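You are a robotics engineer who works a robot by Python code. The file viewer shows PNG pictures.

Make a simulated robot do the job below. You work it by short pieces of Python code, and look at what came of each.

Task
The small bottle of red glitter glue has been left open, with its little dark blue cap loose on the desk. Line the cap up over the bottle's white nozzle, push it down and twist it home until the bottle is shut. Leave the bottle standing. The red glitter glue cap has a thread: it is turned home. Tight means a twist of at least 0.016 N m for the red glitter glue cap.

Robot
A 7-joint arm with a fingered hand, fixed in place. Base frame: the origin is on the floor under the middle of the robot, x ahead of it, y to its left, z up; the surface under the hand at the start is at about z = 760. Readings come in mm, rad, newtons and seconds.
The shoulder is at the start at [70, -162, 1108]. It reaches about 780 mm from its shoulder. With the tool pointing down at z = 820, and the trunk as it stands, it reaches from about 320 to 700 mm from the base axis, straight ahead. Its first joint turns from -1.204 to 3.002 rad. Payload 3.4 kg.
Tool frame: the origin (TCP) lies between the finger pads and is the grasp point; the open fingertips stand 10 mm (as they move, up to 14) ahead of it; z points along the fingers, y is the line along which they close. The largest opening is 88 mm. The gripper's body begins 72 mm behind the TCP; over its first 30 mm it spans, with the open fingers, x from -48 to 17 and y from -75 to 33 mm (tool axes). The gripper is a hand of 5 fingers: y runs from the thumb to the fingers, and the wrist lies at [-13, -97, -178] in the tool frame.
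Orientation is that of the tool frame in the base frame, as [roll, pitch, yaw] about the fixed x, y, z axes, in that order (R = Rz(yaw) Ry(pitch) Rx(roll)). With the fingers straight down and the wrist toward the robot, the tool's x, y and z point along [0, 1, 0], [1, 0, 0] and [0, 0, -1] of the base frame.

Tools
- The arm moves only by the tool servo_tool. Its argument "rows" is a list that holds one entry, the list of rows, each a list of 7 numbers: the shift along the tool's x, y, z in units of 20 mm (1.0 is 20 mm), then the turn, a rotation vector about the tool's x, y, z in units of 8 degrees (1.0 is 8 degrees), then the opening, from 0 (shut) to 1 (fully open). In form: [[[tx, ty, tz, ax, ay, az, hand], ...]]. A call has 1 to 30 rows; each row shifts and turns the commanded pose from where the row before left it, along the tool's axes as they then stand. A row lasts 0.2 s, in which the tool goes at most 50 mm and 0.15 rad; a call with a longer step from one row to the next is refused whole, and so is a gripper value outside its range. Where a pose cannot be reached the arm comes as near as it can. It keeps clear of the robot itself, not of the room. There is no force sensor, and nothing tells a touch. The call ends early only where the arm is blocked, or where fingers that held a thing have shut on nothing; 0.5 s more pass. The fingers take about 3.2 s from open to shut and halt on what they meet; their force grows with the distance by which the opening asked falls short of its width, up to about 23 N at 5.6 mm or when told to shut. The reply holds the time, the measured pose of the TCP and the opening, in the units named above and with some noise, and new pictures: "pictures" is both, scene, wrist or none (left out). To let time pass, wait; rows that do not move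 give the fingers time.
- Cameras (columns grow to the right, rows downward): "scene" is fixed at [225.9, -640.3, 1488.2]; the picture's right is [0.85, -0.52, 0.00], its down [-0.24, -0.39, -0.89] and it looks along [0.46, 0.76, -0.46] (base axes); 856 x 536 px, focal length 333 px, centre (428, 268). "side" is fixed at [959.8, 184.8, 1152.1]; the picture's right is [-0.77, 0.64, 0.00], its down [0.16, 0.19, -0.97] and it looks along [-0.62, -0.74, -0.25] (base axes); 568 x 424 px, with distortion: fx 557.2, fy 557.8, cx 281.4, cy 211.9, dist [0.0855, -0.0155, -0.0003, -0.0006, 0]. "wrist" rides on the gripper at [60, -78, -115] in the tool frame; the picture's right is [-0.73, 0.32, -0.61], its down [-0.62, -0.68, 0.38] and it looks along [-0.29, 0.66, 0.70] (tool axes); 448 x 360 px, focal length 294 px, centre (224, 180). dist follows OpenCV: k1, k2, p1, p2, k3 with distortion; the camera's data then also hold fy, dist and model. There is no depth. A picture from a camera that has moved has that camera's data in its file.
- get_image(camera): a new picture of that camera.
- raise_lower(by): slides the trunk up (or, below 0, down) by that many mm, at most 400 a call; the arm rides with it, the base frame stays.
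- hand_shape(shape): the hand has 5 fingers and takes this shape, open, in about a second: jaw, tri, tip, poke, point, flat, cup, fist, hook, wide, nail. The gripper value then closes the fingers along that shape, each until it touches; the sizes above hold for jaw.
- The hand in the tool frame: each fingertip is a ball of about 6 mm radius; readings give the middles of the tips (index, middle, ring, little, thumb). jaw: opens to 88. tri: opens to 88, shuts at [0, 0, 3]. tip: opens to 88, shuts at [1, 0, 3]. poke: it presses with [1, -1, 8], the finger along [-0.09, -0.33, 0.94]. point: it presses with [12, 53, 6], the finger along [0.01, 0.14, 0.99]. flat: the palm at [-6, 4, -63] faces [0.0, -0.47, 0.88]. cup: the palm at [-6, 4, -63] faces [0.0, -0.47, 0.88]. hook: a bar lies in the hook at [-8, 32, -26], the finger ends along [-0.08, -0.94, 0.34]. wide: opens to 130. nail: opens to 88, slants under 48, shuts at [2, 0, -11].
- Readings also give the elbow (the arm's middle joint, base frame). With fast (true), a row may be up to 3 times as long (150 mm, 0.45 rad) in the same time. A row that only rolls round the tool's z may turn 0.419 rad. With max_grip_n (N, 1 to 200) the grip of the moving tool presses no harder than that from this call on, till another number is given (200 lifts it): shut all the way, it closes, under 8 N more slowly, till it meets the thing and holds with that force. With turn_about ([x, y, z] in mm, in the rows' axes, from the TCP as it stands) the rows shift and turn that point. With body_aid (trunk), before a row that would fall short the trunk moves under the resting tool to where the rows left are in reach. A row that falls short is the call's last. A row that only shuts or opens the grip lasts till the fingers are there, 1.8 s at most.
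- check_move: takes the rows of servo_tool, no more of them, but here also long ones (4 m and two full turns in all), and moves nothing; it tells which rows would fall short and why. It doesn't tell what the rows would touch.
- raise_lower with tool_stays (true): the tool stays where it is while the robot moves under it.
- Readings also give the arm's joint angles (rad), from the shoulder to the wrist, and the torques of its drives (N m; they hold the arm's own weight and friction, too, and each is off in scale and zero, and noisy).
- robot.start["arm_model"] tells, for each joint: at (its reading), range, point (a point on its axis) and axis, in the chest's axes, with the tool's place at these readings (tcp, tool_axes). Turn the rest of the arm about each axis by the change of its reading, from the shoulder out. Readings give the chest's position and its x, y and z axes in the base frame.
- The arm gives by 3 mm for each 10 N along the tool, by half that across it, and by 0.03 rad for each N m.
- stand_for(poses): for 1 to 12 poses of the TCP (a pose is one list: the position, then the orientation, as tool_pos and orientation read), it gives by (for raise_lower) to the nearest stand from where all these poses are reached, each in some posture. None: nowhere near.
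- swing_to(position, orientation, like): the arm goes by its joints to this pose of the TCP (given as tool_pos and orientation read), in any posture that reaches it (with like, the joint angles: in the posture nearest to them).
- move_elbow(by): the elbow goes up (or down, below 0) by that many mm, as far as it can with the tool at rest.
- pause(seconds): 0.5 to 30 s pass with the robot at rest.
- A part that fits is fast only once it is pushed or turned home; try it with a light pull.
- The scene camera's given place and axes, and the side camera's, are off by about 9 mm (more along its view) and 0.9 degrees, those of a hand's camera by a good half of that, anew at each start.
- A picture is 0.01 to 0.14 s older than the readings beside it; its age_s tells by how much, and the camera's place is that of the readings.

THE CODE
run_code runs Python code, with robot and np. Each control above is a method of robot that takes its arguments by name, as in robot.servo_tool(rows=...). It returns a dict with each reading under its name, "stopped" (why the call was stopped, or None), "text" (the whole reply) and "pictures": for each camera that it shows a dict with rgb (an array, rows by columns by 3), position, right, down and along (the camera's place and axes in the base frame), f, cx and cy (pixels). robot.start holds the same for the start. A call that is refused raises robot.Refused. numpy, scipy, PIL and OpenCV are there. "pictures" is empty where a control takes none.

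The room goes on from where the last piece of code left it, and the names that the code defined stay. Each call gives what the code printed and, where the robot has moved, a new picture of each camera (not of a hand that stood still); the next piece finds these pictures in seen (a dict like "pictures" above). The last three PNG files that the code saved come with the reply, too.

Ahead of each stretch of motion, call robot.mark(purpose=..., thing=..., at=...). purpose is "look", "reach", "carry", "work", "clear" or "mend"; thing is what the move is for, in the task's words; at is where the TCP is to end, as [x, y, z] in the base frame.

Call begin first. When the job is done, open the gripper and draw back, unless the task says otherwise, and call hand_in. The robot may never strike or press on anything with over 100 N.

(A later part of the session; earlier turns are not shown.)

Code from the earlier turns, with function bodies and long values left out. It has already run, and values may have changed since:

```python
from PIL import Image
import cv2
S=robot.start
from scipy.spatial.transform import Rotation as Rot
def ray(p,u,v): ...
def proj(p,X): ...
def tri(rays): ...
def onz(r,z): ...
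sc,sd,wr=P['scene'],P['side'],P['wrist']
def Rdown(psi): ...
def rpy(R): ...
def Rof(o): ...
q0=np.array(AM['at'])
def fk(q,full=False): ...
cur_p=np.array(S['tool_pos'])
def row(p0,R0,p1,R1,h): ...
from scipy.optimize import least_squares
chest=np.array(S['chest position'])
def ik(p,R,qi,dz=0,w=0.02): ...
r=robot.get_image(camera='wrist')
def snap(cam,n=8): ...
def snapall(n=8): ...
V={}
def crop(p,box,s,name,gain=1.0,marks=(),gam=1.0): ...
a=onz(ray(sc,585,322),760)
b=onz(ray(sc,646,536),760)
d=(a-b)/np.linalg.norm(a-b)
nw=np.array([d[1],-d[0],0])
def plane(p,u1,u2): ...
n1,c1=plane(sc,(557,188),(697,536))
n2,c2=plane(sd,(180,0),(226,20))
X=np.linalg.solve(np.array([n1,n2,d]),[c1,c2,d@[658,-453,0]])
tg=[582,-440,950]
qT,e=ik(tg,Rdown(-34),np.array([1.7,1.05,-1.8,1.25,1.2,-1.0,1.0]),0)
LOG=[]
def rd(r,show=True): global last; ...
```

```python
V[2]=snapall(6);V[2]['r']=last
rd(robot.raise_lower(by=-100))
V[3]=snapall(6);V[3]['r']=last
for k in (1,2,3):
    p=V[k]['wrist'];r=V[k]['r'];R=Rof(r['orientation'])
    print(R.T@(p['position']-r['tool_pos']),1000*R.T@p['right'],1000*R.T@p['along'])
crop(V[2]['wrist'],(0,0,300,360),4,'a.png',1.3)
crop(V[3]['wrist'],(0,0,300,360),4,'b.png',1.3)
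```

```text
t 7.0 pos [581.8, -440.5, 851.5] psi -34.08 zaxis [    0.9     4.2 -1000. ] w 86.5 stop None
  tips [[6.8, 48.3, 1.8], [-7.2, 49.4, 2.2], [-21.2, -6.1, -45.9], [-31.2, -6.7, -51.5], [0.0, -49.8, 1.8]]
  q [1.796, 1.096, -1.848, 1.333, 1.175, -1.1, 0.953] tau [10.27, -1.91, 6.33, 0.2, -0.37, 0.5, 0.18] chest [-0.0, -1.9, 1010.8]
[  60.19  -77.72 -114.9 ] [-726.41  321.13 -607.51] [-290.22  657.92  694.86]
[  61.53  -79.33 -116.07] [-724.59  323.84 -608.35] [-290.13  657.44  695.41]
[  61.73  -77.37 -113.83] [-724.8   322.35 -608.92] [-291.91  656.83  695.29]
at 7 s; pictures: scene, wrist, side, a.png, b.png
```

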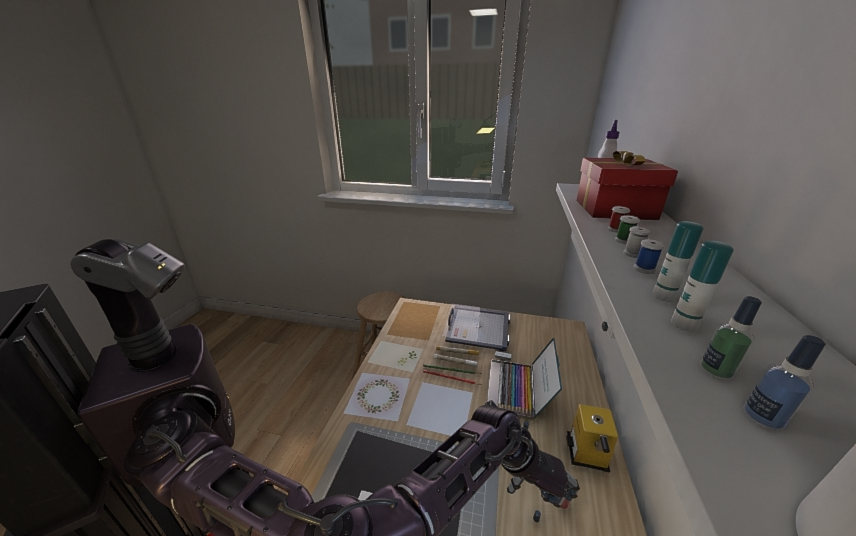

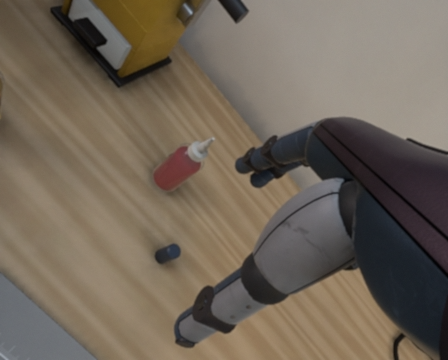

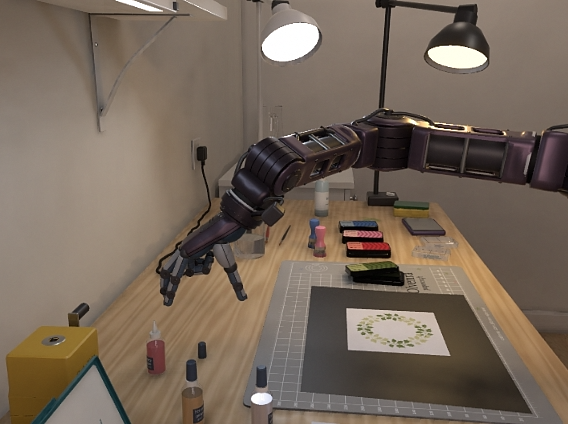

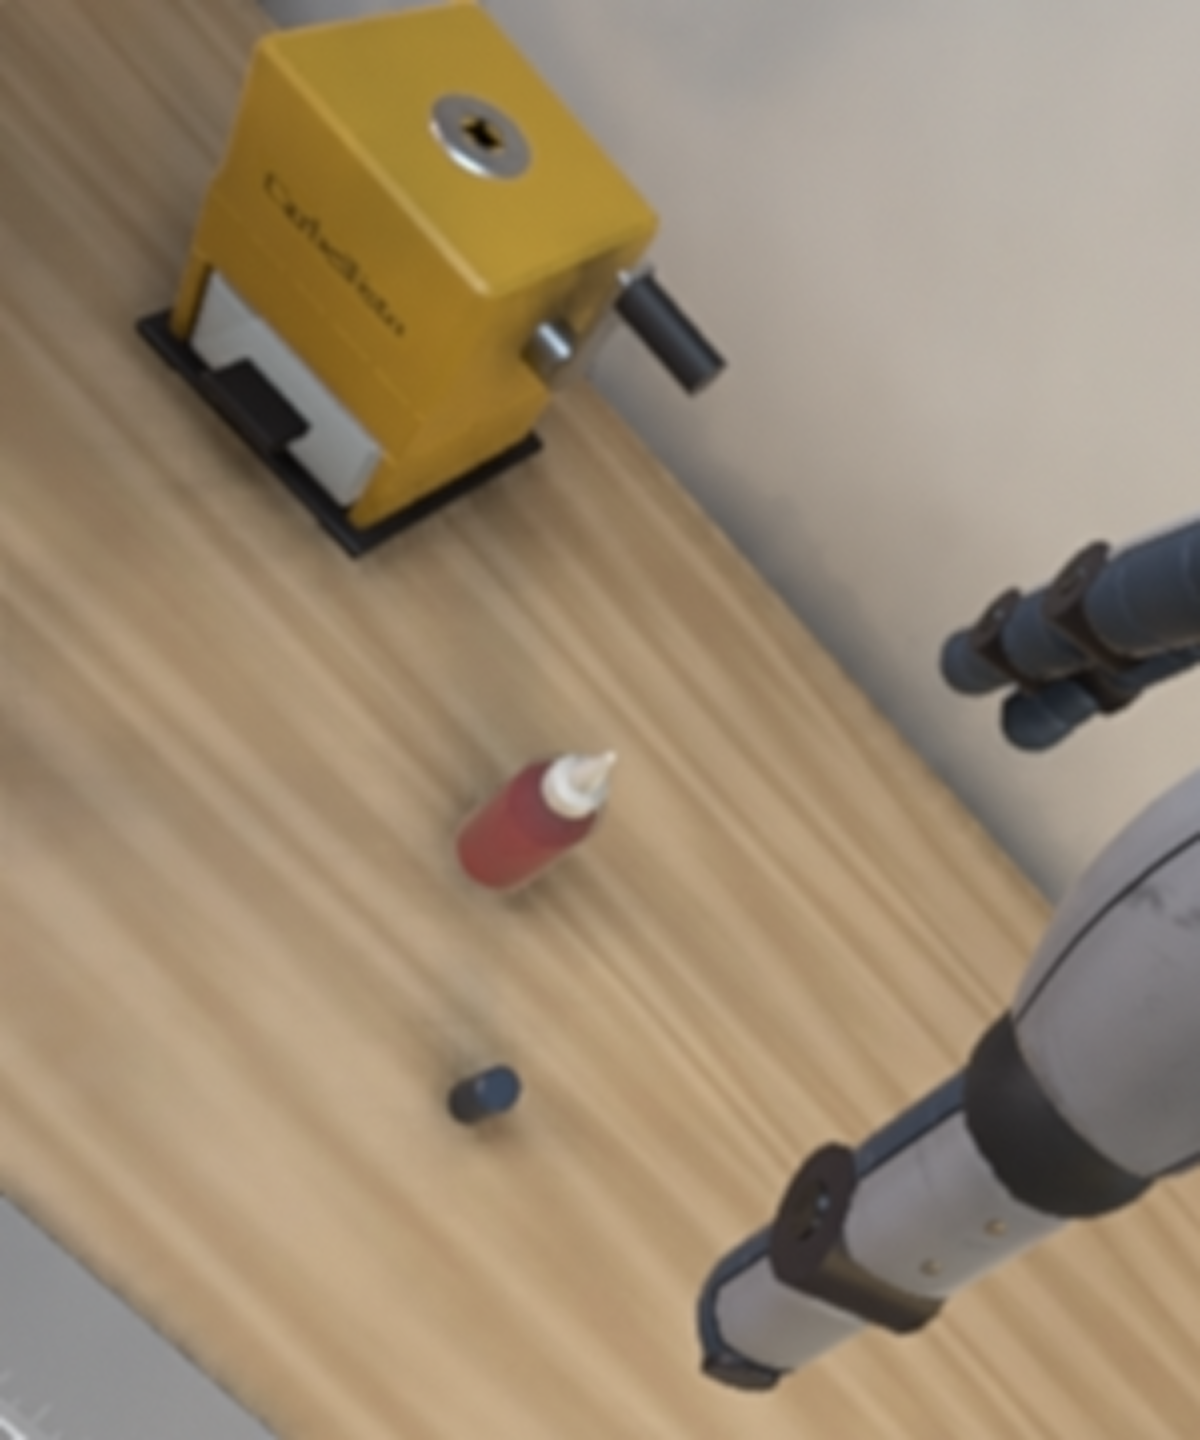

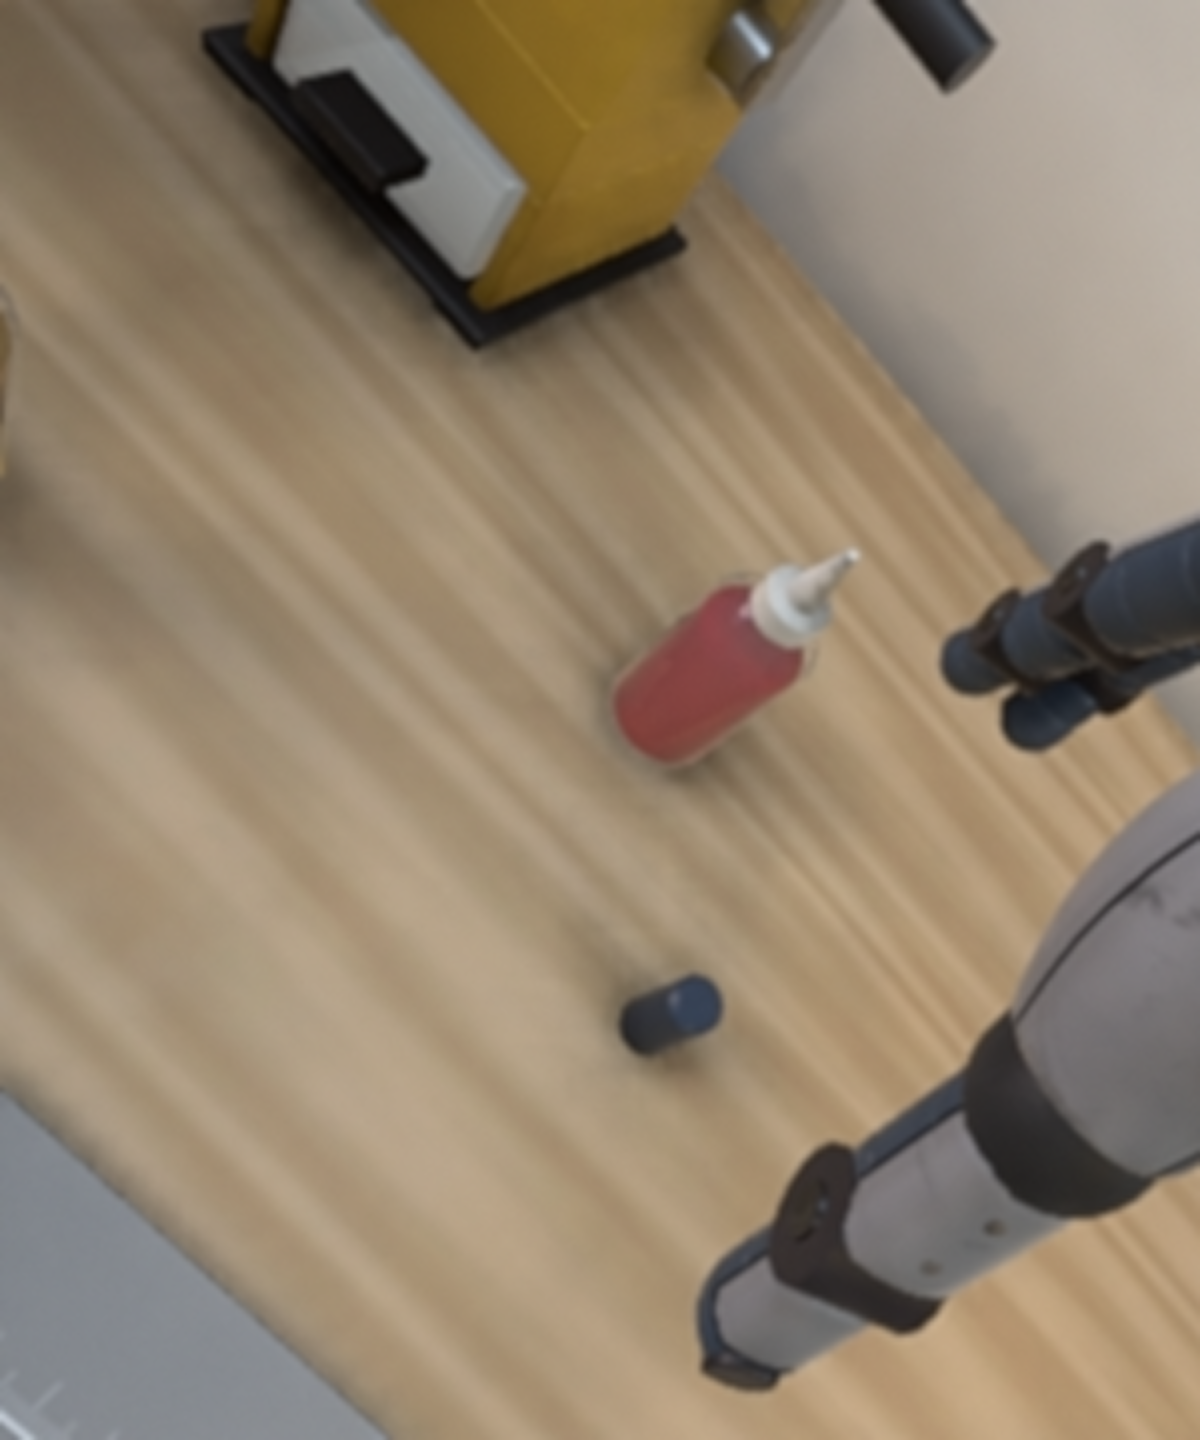

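```python
for k in range(4):
    p=V[k]['wrist'];print(k,p['position'],p['along']*1000,p['right']*1000)
V[0]['r']=S
def camR(p):
    M=np.c_[p['right'],p['down'],p['along']];U,_,Wt=np.linalg.svd(M);return U@Wt
def mount():
    ks=[k for k in V]
    Rm=Rot.from_matrix([Rof(V[k]['r']['orientation']).T@camR(V[k]['wrist']) for k in ks]).mean().as_matrix()
    tm=[(camR(V[k]['wrist'])@Rm.T).T@(V[k]['wrist']['position']-V[k]['r']['tool_pos']) for k in ks]
    return Rm,np.array(tm)
Rm,tms=mount();print(Rm.T*1000,tms)
tm=np.array([60.3,-78,-115.])
def tcp(p):
    R=camR(p)@Rm.T;return p['position']-R@tm,R
for k in V: print(tcp(V[k]['wrist'])[0],V[k]['r']['tool_pos'])
def tipsW(k):
    t,R=tcp(V[k]['wrist']);return t+np.array(V[k]['r']['fingertips'])@R.T
def tile(items,name,cols=3):
    ims=[]
    for it in items:
        p,c,hw,s=it[:4];mk=it[4] if len(it)>4 else ()
        c=np.round(c).astype(int);H,W=p['rgb'].shape[:2]
        c[0]=np.clip(c[0],hw,W-hw);c[1]=np.clip(c[1],hw,H-hw)
        box=(c[0]-hw,c[1]-hw,c[0]+hw,c[1]+hw);crop(p,box,s,'_t.bmp',1.3,mk,0.85);ims.append(Image.open('_t.bmp').copy());print('tile',len(ims)-1,'origin',int(box[0]),int(box[1]),'scale',s)
    w=ims[0].width;rows=(len(ims)+cols-1)//cols
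    out=Image.new('RGB',(w*cols,w*rows))
    for i,im in enumerate(ims): out.paste(im,((i%cols)*w,(i//cols)*w))
    out.save(name)
items=[]
for f in (0,4):
    for k in (1,2,3):
        u=proj(V[k]['side'],tipsW(k));items.append((V[k]['side'],u[f],20,10,[u[[0,1,4]]]))
tile(items,'a.png')
u=proj(V[3]['wrist'],tipsW(3))
tile([(V[3]['wrist'],u[f],25,10,[u[[0,1,4]]]) for f in (0,4)],'b.png',2)
```

```text
0 [ 459.2  -56.5 1127.5] [ 656.3 -291.3 -695.9] [ 321.9 -726.2  607.5]
1 [ 458.4  -56.3 1128.2] [ 654.9 -290.  -697.8] [ 322.  -728.2  604.9]
2 [ 550.7 -345.8 1066.4] [ 383.6 -604.8 -697.9] [-137.9 -784.8  604.2]
3 [ 552.2 -346.5  965.7] [ 381.1 -606.9 -697.5] [-139.7 -783.5  605.5]
[[-725.05  322.4  -608.57]
 [-624.22 -680.96  382.94]
 [-290.95  657.53  694.98]] [[  59.79  -76.42 -115.26]
 [  60.33  -77.66 -114.87]
 [  61.63  -79.34 -116.01]
 [  61.59  -77.49 -113.82]]
[ 536.98 -116.81 1012.36] [535.4, -116.3, 1012.1]
[ 535.94 -116.37 1012.76] [535.6, -116.4, 1012.9]
[ 581.83 -438.76  950.92] [582.2, -440.6, 949.9]
[ 582.94 -439.71  850.32] [581.8, -440.5, 851.5]
tile 0 origin 377 213 scale 10
tile 1 origin 144 205 scale 10
tile 2 origin 146 276 scale 10
tile 3 origin 436 193 scale 10
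tile 4 origin 218 201 scale 10
tile 5 origin 219 271 scale 10
tile 0 origin 213 142 scale 10
tile 1 origin 153 310 scale 10
at 7 s; pictures: a.png, b.png
```

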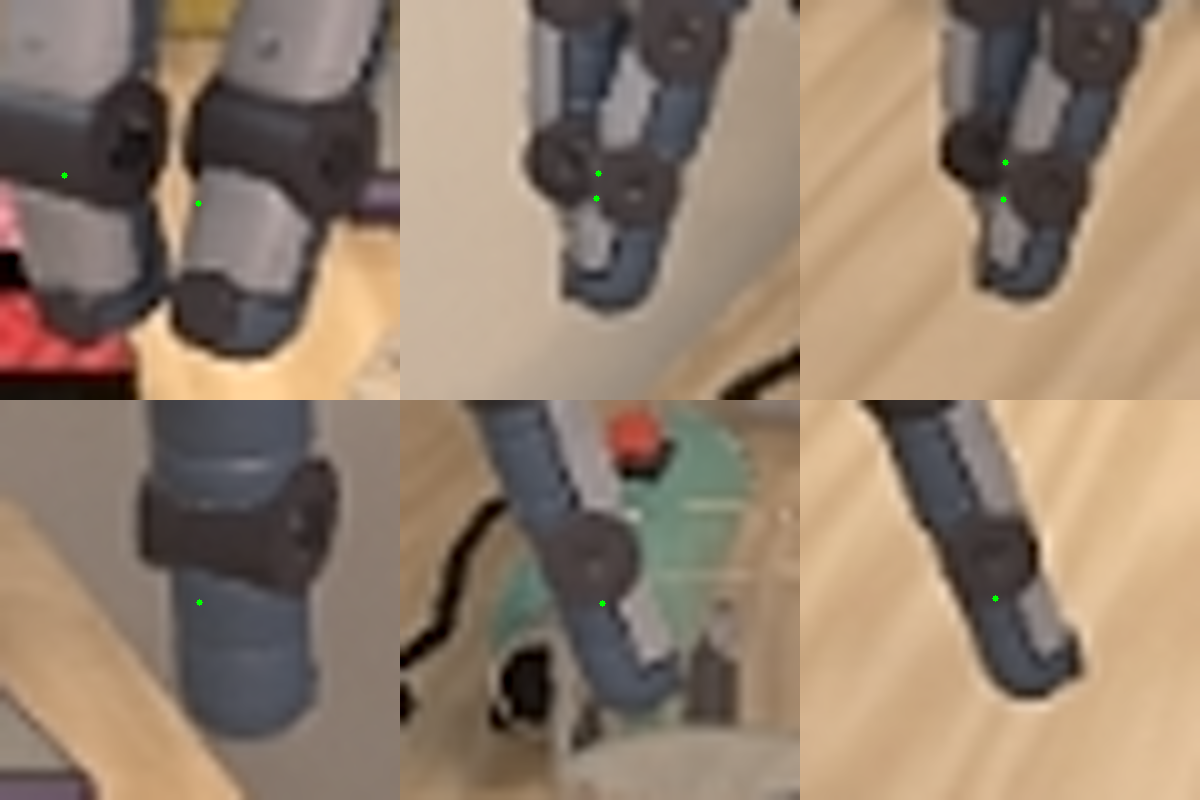

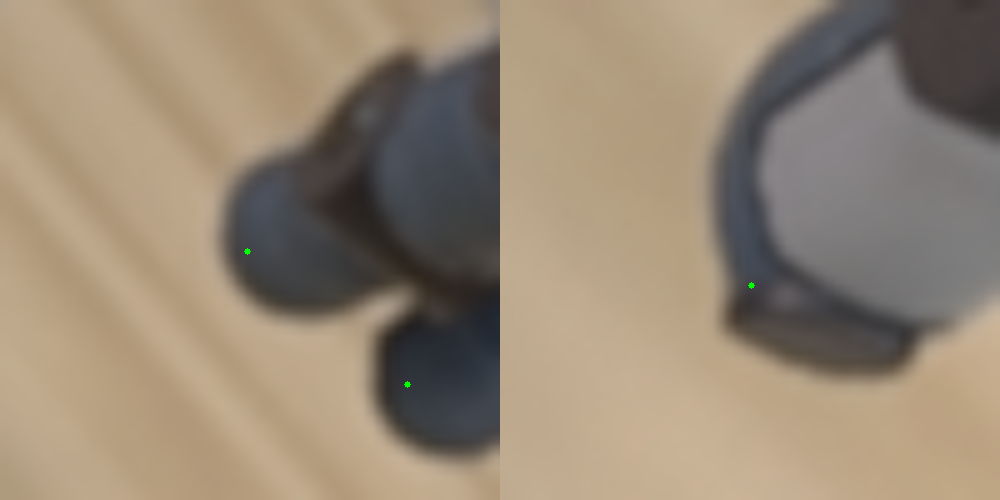

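```python
def s4(x,y): return (380+x/4,290+y/4)
def d3(x,y): return (x/3,180+y/3)
def w3(x,y): return (x/3,y/3)
def w4(x,y): return (x/4,y/4)
OBS={
'tip':{0:(339.7,324.7),2:w4(613,754),3:w4(853,555),'side':(154.5,320.5),'scene':s4(758,764)},
'cap':{2:w4(501,1086),3:w4(697,1004),'side':(201.9,343.5),'scene':(537.7,513.2)},
'hole':{2:w4(481,132),'side':d3(161,477),'scene':s4(872,516)},
'b1':{2:w4(357,556),3:w4(477,348),'scene':s4(769,697)},
'b2':{2:w4(541,445),3:w4(686,246),'scene':s4(918,726)},
'b3':{2:w4(138,325),3:w4(203,38)},
'crank':{2:w4(710,379),3:w4(971,66),'side':d3(255,380)},
'p1':{0:w3(160,653),'scene':s4(170,368)},'p2':{0:w3(495,624),'scene':s4(371,409)},'p3':{0:w3(199,1063),'scene':s4(108,538)},
'blk':{0:w3(622,1058),'scene':s4(348,687),'side':d3(903,634)},
'wre':{'scene':s4(194,874),'side':d3(1045,510)},
'pd':{0:w3(740,128),'scene':s4(818,127)},
'l1':{0:w3(846,305),'scene':s4(695,192)},'l2':{'scene':s4(727,398),'side':d3(288,527)},
}
FOBS=[(1,'side',0,(400.8,242.5)),(2,'side',0,(165.0,231.8)),(3,'side',0,(168.2,301.8)),(1,'side',4,(460.6,220.5)),(2,'side',4,(241.2,227.8)),(3,'side',4,(241.9,296.5)),
(3,'wrist',0,(243.3,165.5)),(3,'wrist',1,(258.5,180.2)),(3,'wrist',4,(187.5,330.0))]
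def pose0(k):
    t,R=tcp(V[k]['wrist']);r=V[k]['r']
    return (t+r['tool_pos'])/2,Rot.from_matrix([R,Rof(r['orientation'])]).mean().as_matrix()
def mk(p,t,R):
    q={a:p[a] for a in ('f','fy','cx','cy','dist','rgb','f32') if a in p};q.update(position=t,right=R[:,0],down=R[:,1],along=R[:,2]);return q
E=lambda v:Rot.from_rotvec(v).as_matrix()
def BA(show=True):
    global CAL,POSE,PT,CAM
    ks=sorted(V);names=list(OBS);p0={k:pose0(k) for k in ks}
    def un(x):
        c=x[:18].reshape(3,6);dp=x[18:18+6*len(ks)].reshape(-1,6)
        po={k:(p0[k][0]+dp[i,:3],E(dp[i,3:]/1000)@p0[k][1]) for i,k in enumerate(ks)}
        cam={'side':mk(sd,sd['position']+c[1,:3],E(c[1,3:]/1000)@camR(sd)),'scene':mk(sc,sc['position']+c[2,:3],E(c[2,3:]/1000)@camR(sc))}
        for k in ks: cam[k]=mk(V[k]['wrist'],po[k][0]+po[k][1]@(tm+c[0,:3]),po[k][1]@E(c[0,3:]/1000)@Rm)
        return c,dp,po,cam,dict(zip(names,x[18+6*len(ks):].reshape(-1,3)))
    x=np.zeros(18+6*len(ks)+3*len(names));cam=un(x)[3]
    x[18+6*len(ks):]=np.concatenate([tri([ray(cam[c],*u) for c,u in OBS[n].items()])[0] for n in names])
    def f(x,pr=False):
        c,dp,po,cam,pt=un(x)
        res=[c[0,:3]/3.5,c[0,3:]/6,c[1:,:3].ravel()/7,c[1:,3:].ravel()/10,dp[:,:3].ravel()/0.5,dp[:,3:].ravel()/1.5]
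        for n in names:
            e=[(proj(cam[cn],pt[n])-u) for cn,u in OBS[n].items()];res+=[v/0.45 for v in e]
            if pr: print(n,pt[n],np.abs(e).max().round(2))
        for k,cn,fi,u in FOBS:
            X=po[k][0]+po[k][1]@V[k]['r']['fingertips'][fi];e=proj(cam[k if cn=='wrist' else cn],X)-u;res.append(e/(0.8 if (cn=='wrist' and fi==4) else 0.45))
            if pr: print(k,cn,fi,e)
        z=np.array([pt[n][2] for n in ('p1','p2','p3','pd')]);res.append((z-z.mean())/0.5)
        return np.concatenate(res)
    s=least_squares(f,x,loss='soft_l1',f_scale=1.5)
    CAL,dp,POSE,CAM,PT=un(s.x)
    if show:
        f(s.x,True);sg=np.sqrt(np.diag(np.linalg.inv(s.jac.T@s.jac)));print(CAL);print(sg[:18].reshape(3,6));print(sg[18+6*len(ks):][:6])
BA()
```

```text
tip [ 653.56 -453.53  833.74] 0.51
cap [ 587.64 -446.44  780.75] 0.39
hole [ 790.4  -411.08  869.98] 0.2
b1 [ 735.65 -413.52  762.88] 0.14
b2 [ 787.8  -466.68  766.58] 0.31
b3 [ 792.33 -356.04  764.47] 0.13
crank [ 736.63 -464.36  873.42] 0.37
p1 [578.04 -34.66 760.36] 0.44
p2 [ 675.99 -139.54  760.47] 0.37
p3 [ 473.17 -132.04  760.25] 0.36
blk [ 540.75 -287.71  763.26] 0.23
wre [ 419.22 -323.27  763.15] 0.07
pd [1217.57  -95.62  760.31] 0.14
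l1 [ 912.14 -189.49  882.41] 0.07
l2 [ 778.22 -323.12  882.6 ] 0.52
1 side 0 [ 0.01 -0.29]
2 side 0 [0.91 0.01]
3 side 0 [ 0.89 -0.09]
1 side 4 [0.13 0.19]
2 side 4 [-0.42  0.09]
3 side 4 [-0.24 -0.09]
3 wrist 0 [-0.16  1.06]
3 wrist 1 [-0.01 -0.79]
3 wrist 4 [ 0.39 -0.86]
[[ 3.92 -4.23 -3.63 12.22  2.3   0.66]
 [-5.27 -4.18  5.19 -4.19 -2.3   6.42]
 [ 3.82  5.55 -4.08 -2.58  4.66 -0.23]]
[[0.54 0.64 0.78 3.08 2.47 2.58]
 [2.47 1.54 1.9  2.21 3.17 2.93]
 [3.53 4.02 3.07 5.08 4.16 3.53]]
[0.68 0.78 0.83 0.64 0.75 0.99]
at 7 s; pictures: none, as the robot has not moved
```

```python
CMD=dict(p=np.array([582,-440,850.]),R=Rdown(-34),h=1.0)
def mkrows(way):
    p,R=CMD['p'],CMD['R'];rows=[]
    for p1,R1,h in way:
        rows.append([float(v) for v in row(p,R,p1,R1,h)]);p,R=np.array(p1,float),R1
    return rows
def go(way,**kw):
    r=robot.servo_tool(rows=[mkrows(way)],**kw)
    CMD.update(p=np.array(way[-1][0],float),R=way[-1][1],h=way[-1][2])
    print('cmd',CMD['p'],'psi %.1f'%np.degrees(np.arctan2(CMD['R'][1,1],CMD['R'][0,1])));rd(r)
    if r['stopped']: print(r['text'])
    return r
def seg(p1,R1,h,n,frm=None,ease=True):
    p0,R0=(CMD['p'],CMD['R']) if frm is None else frm[:2]
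    v=Rot.from_matrix(R0.T@R1).as_rotvec();out=[]
    for i in range(1,n+1):
        s=i/n
        if ease: s=0.5*s+0.5*(3*s*s-2*s**3)
        out.append((p0+(np.array(p1)-p0)*s,R0@E(v*s),h))
    return out
def shot(n=6):
    k=max(V)+1;V[k]=snapall(n);V[k]['r']=last;V[k]['cmd']=dict(CMD);return k
pg=PT['cap']-Rdown(-34)@[-0.2,0.8,0];pg[2]=796
go(seg(pg,Rdown(-34),0.32,9))
k=shot();BA(False);print(k,POSE[k][0])
def tipsB(k): return POSE[k][0]+np.array(V[k]['r']['fingertips'])@POSE[k][1].T
def cam(k,c):
    if c=='wrist': return CAM[k]
    q=dict(CAM[c]);q['rgb']=V[k][c]['rgb'];q['f32']=V[k][c]['f32'];return q
X=np.r_[tipsB(k)[[0,1,4]],[PT['cap'],PT['tip']]]
crop(V[k]['wrist'],(150,170,290,310),8,'a.png',1.3,[proj(CAM[k],X)],0.85)
crop(V[k]['side'],(140,280,250,380),10,'b.png',1.3,[proj(CAM['side'],X)],0.85)
crop(V[k]['wrist'],(100,0,380,240),4,'c.png',1.3,[],0.85)
```

```text
cmd [ 587.09 -445.83  796.  ] psi -34.0
t 9.2 pos [587.5, -444.5, 795.6] psi -34.02 zaxis [   -1.6     2.3 -1000. ] w 27.7 stop None
  tips [[7.1, 20.1, 4.1], [-7.5, 20.9, 3.4], [-21.3, -6.1, -47.2], [-30.7, -7.3, -52.1], [0.5, -20.7, 3.4]]
  q [1.667, 1.075, -1.855, 1.279, 1.134, -0.974, 0.997] tau [10.31, -1.0, 6.45, 0.02, -0.39, 0.46, 0.16] chest [0.2, -2.0, 1010.8]
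4 [ 587.8  -444.46  795.8 ]
at 9 s; pictures: scene, wrist, side, a.png, b.png, c.png
```

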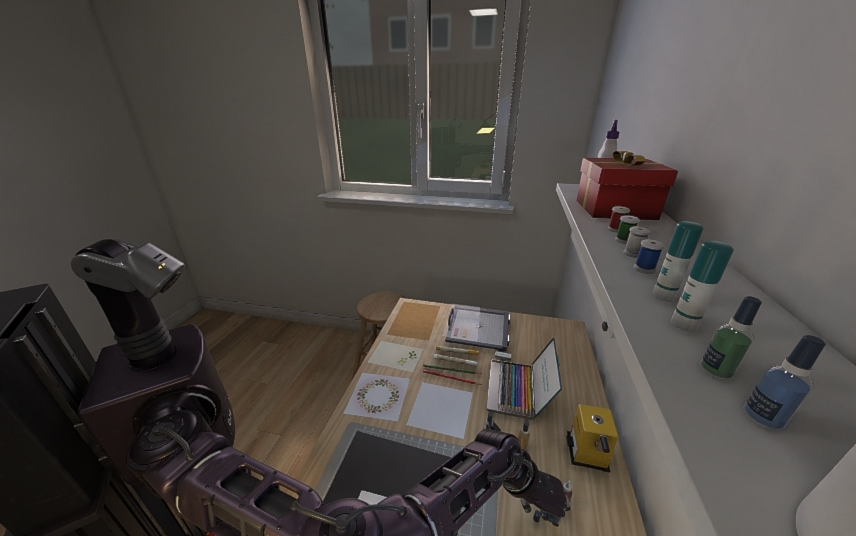

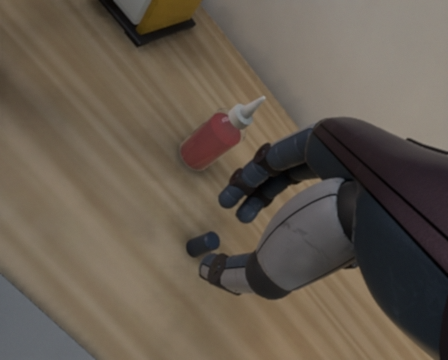

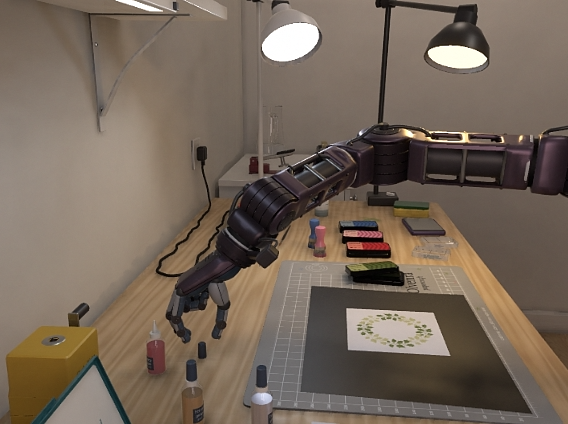

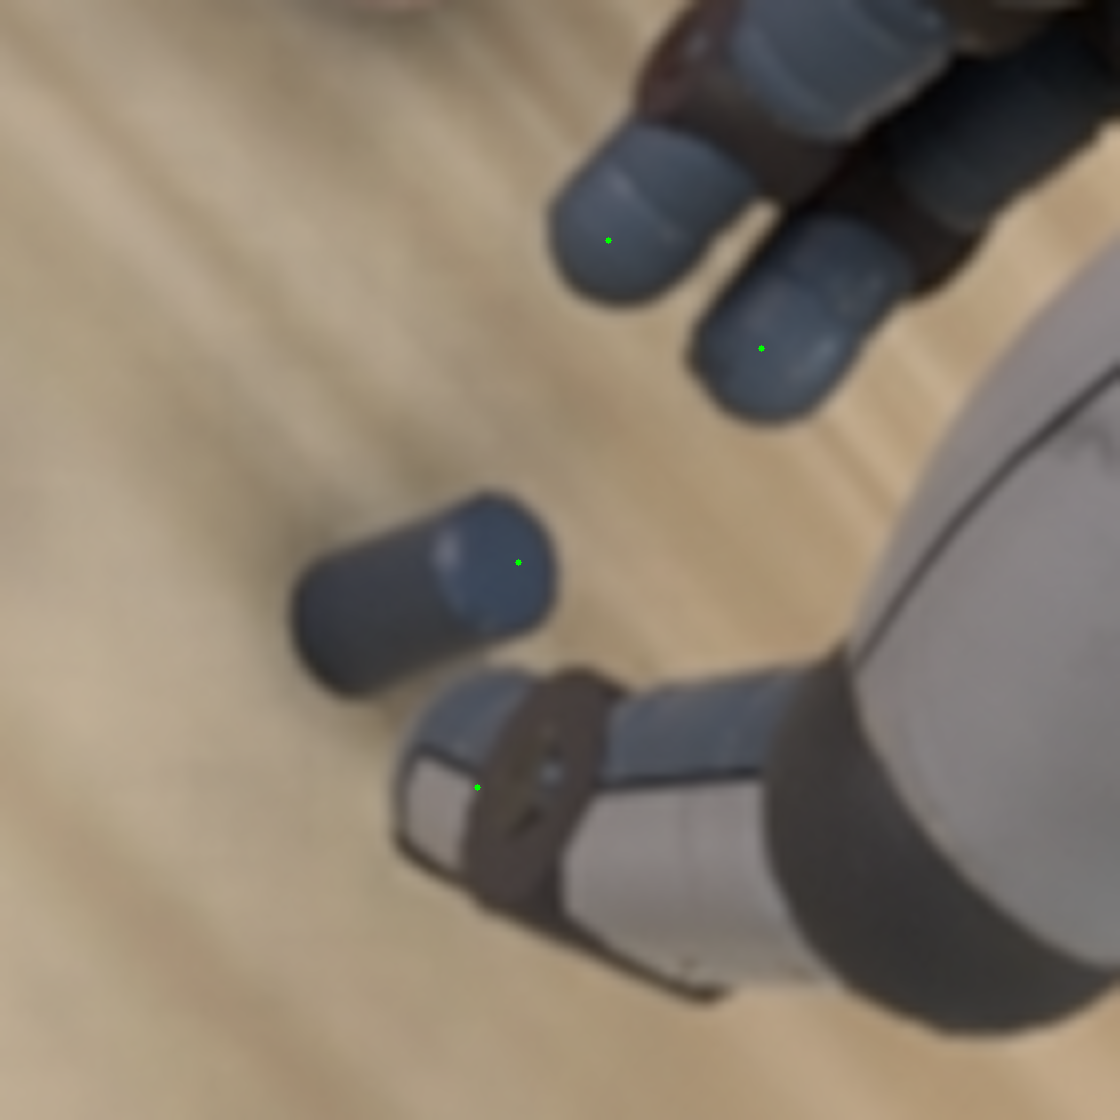

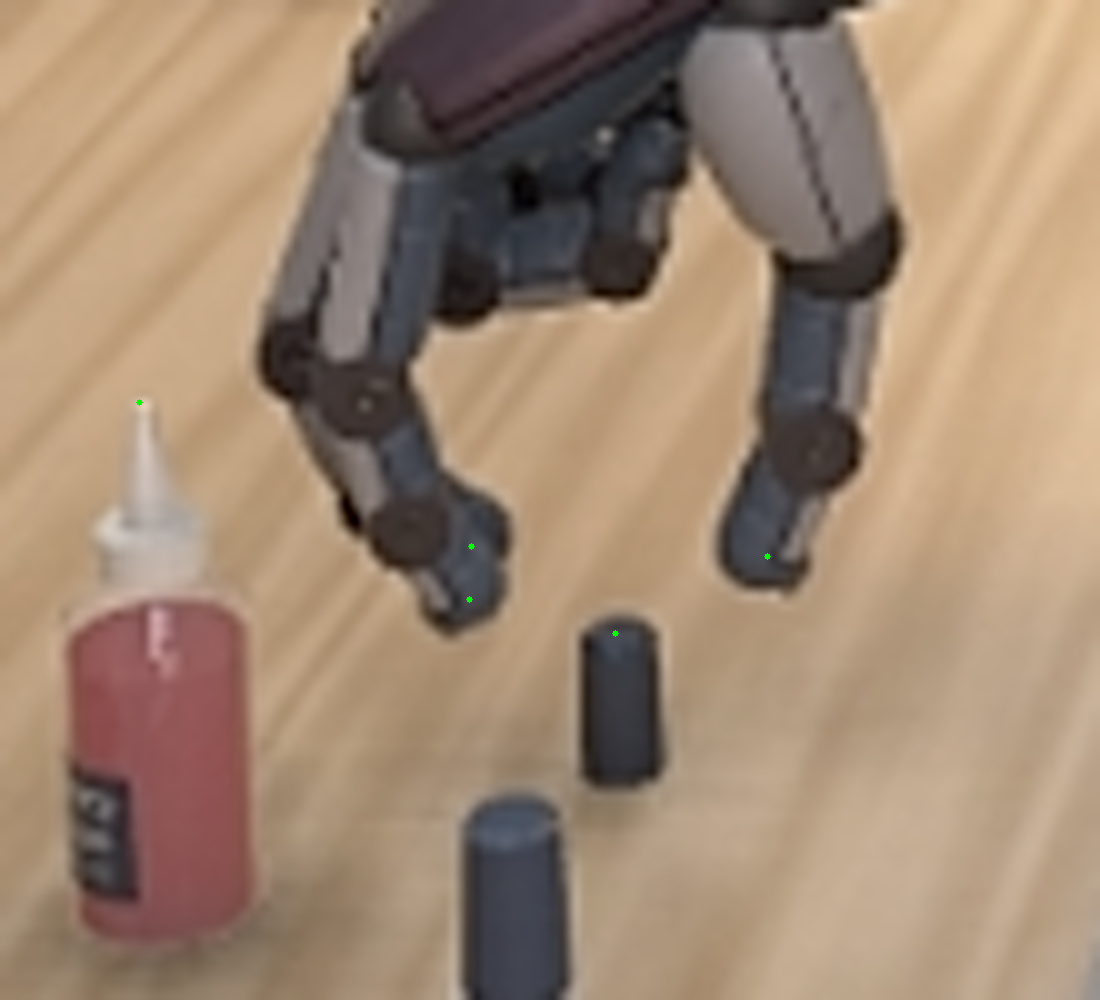

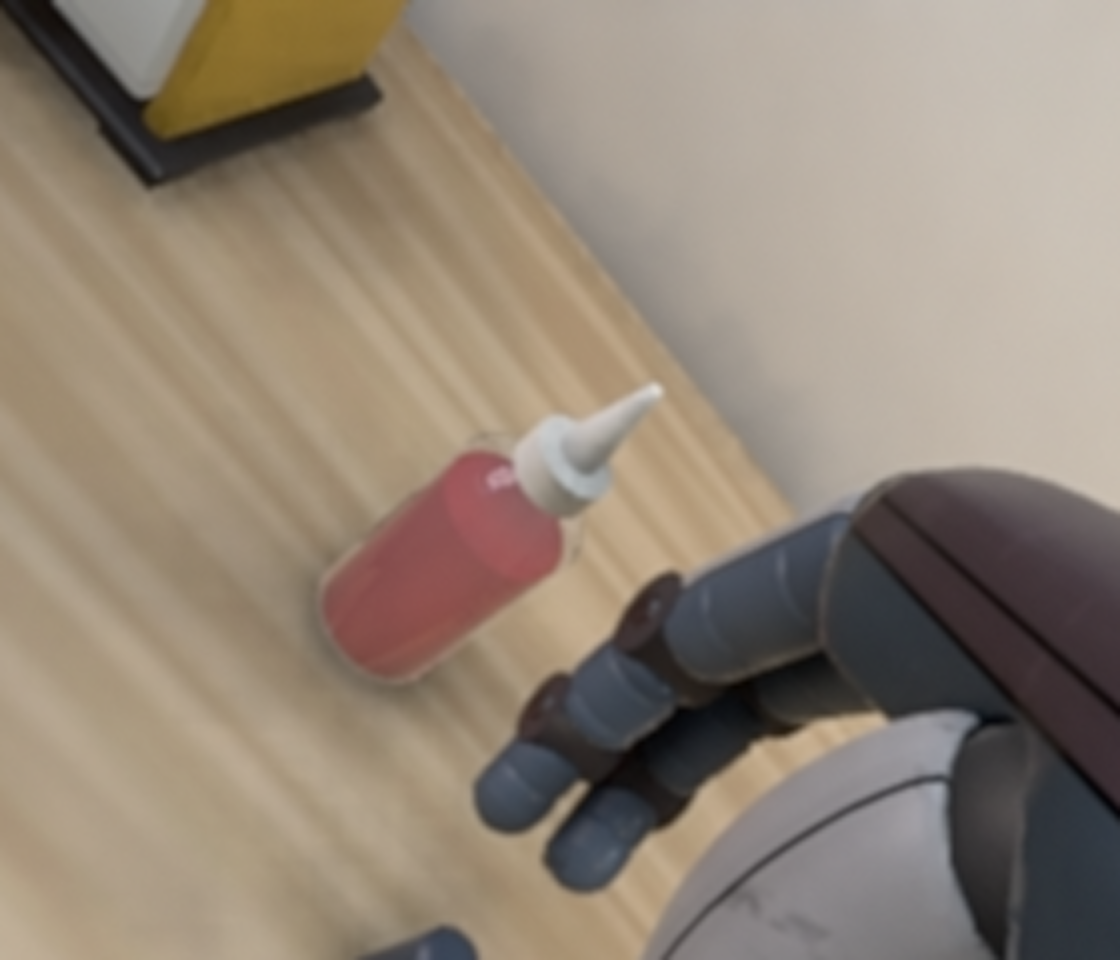

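```python
OBS['cap'][4]=(211.9,240.25);OBS['tip'][4]=(263.5,97.75);OBS['b1'][4]=(137.5,46.75);OBS['b2'][4]=(195.5,24.75)
FOBS+=[(4,'wrist',0,(227.75,199)),(4,'wrist',1,(246,213.75)),(4,'wrist',4,(211.2,266.8)),(4,'side',0,(186.0,338.7)),(4,'side',1,(186.7,333.2)),(4,'side',4,(216.2,334.5))]
BA()
print(POSE[4][0],'cap in tool',POSE[4][1].T@(PT['cap']-POSE[4][0]))
def circ(c,r,R=np.eye(3),n=40):
    a=np.linspace(0,2*np.pi,n,endpoint=False);return np.array(c)+np.c_[r*np.cos(a),r*np.sin(a),0*a]@R.T
c=PT['cap'];t=PT['tip']
crop(V[4]['wrist'],(175,220,230,270),16,'a.png',1.3,[proj(CAM[4],circ(c,5.0)),proj(CAM[4],circ(c-[0,0,20.5],5.8))],0.85)
crop(V[4]['wrist'],(170,85,280,180),10,'b.png',1.3,[proj(CAM[4],circ(t,1.2)),proj(CAM[4],circ(t-[0,0,17.5],7.2)),proj(CAM[4],circ(t-[0,0,17.5],4)),proj(CAM[4],circ([t[0],t[1],760.5],13))],0.85)
```

```text
tip [ 653.63 -452.7   833.08] 0.49
cap [ 587.59 -445.48  780.17] 0.33
hole [ 790.76 -409.96  869.81] 0.18
b1 [ 736.74 -412.52  761.24] 0.2
b2 [ 788.44 -465.94  765.88] 0.5
b3 [ 792.91 -354.54  764.  ] 0.09
crank [ 736.85 -463.45  873.18] 0.29
p1 [577.6  -33.46 760.17] 0.39
p2 [ 675.89 -138.38  760.28] 0.35
p3 [ 472.63 -131.17  760.07] 0.38
blk [ 540.57 -286.92  762.95] 0.25
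wre [ 418.78 -322.58  762.81] 0.03
pd [1219.9   -93.49  760.12] 0.11
l1 [ 912.37 -188.29  882.68] 0.07
l2 [ 778.6  -322.14  882.51] 0.44
1 side 0 [ 0.07 -0.31]
2 side 0 [ 0.87 -0.12]
3 side 0 [ 0.73 -0.13]
1 side 4 [-0.    0.27]
2 side 4 [-0.51  0.07]
3 side 4 [-0.44 -0.06]
3 wrist 0 [0.32 0.96]
3 wrist 1 [ 0.39 -0.95]
3 wrist 4 [ 1.46 -2.68]
4 wrist 0 [-1.03  0.64]
4 wrist 1 [-0.29 -0.62]
4 wrist 4 [-0.68  0.59]
4 side 0 [ 0.43 -0.09]
4 side 1 [-0.12  0.12]
4 side 4 [ 0.05 -0.13]
[[ 3.92 -5.46 -4.13 10.83  4.78 -1.17]
 [-4.18 -4.37  5.66 -2.23 -1.25  5.31]
 [ 1.93  6.03 -3.89 -2.73  2.97 -0.12]]
[[0.49 0.69 0.71 2.84 2.27 2.64]
 [2.42 1.44 1.76 2.02 3.03 2.84]
 [3.44 3.95 3.03 4.98 4.05 3.48]]
[0.54 0.68 0.71 0.47 0.65 0.84]
[ 587.86 -444.8   796.9 ] cap in tool [-0.76  0.19 16.73]
at 9 s; pictures: a.png, b.png
```

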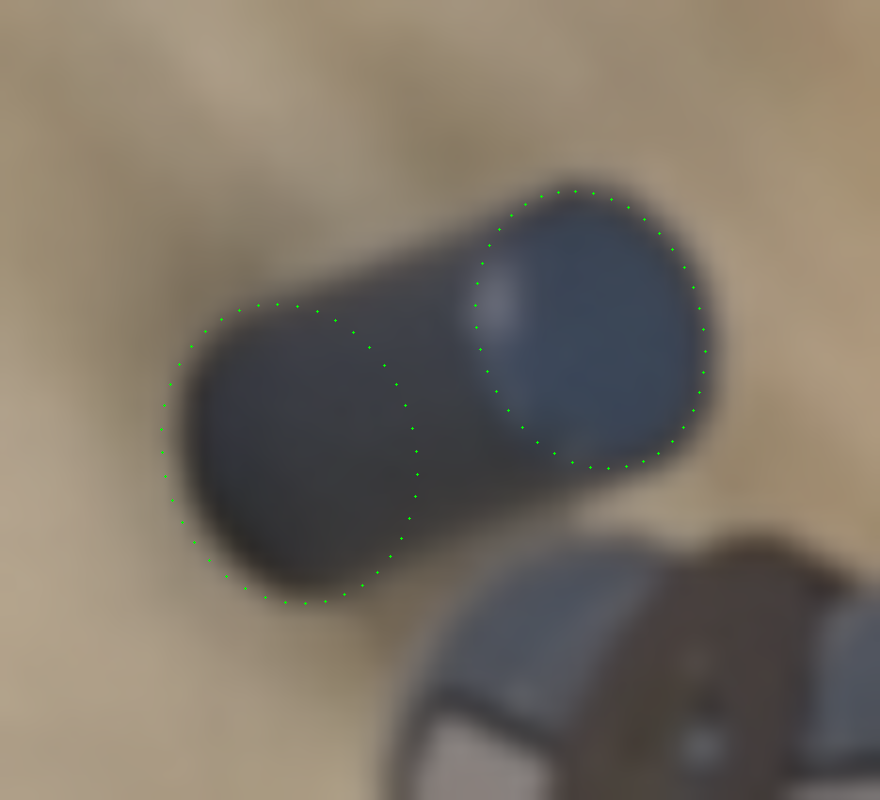

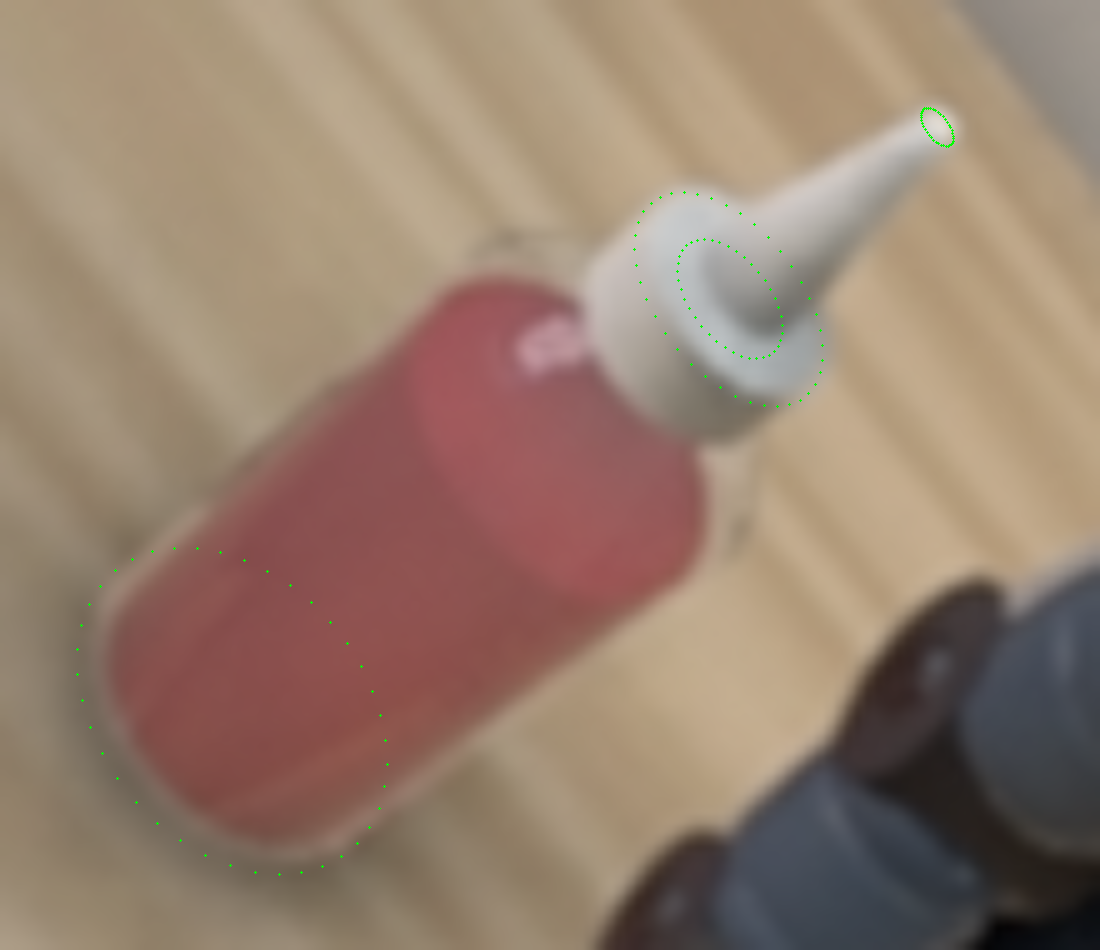

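```python
R=Rdown(-34)
pg=CMD['p']+R@[-0.6,-0.6,20.3]
way=seg(pg,R,0.32,2)
way=seg(pg,R,0.22,4)+[(pg,R,0.22)]+[(pg,R,0.0)]*2
go(way,max_grip_n=12)
k=shot();BA(False);print(k,POSE[k][0])
def look(k,extra=(),sb=(140,280,250,380)):
    X=tipsB(k)[[0,1,4]]
    crop(V[k]['wrist'],(160,180,280,290),9,'a.png',1.4,[proj(CAM[k],X)]+[proj(CAM[k],e) for e in extra],0.8)
    crop(V[k]['side'],sb,10,'b.png',1.3,[proj(CAM['side'],X)]+[proj(CAM['side'],e) for e in extra],0.8)
look(k)
```

```text
cmd [ 586.26 -445.99  775.7 ] psi -34.0
t 12.0 pos [587.1, -445.8, 776.2] psi -34.02 zaxis [   -0.5     3.9 -1000. ] w 3.6 stop None
  tips [[9.3, 7.3, 3.3], [-7.8, 7.2, 3.1], [-21.2, -6.0, -52.2], [-30.6, -7.1, -56.5], [-0.1, -8.2, 2.3]]
  q [1.62, 1.072, -1.857, 1.274, 1.11, -0.934, 1.026] tau [11.13, 0.23, 6.52, 0.0, -0.24, 0.38, 0.09] chest [0.1, -2.0, 1010.8]
5 [ 587.1  -445.01  775.7 ]
at 12 s; pictures: scene, wrist, side, a.png, b.png
```

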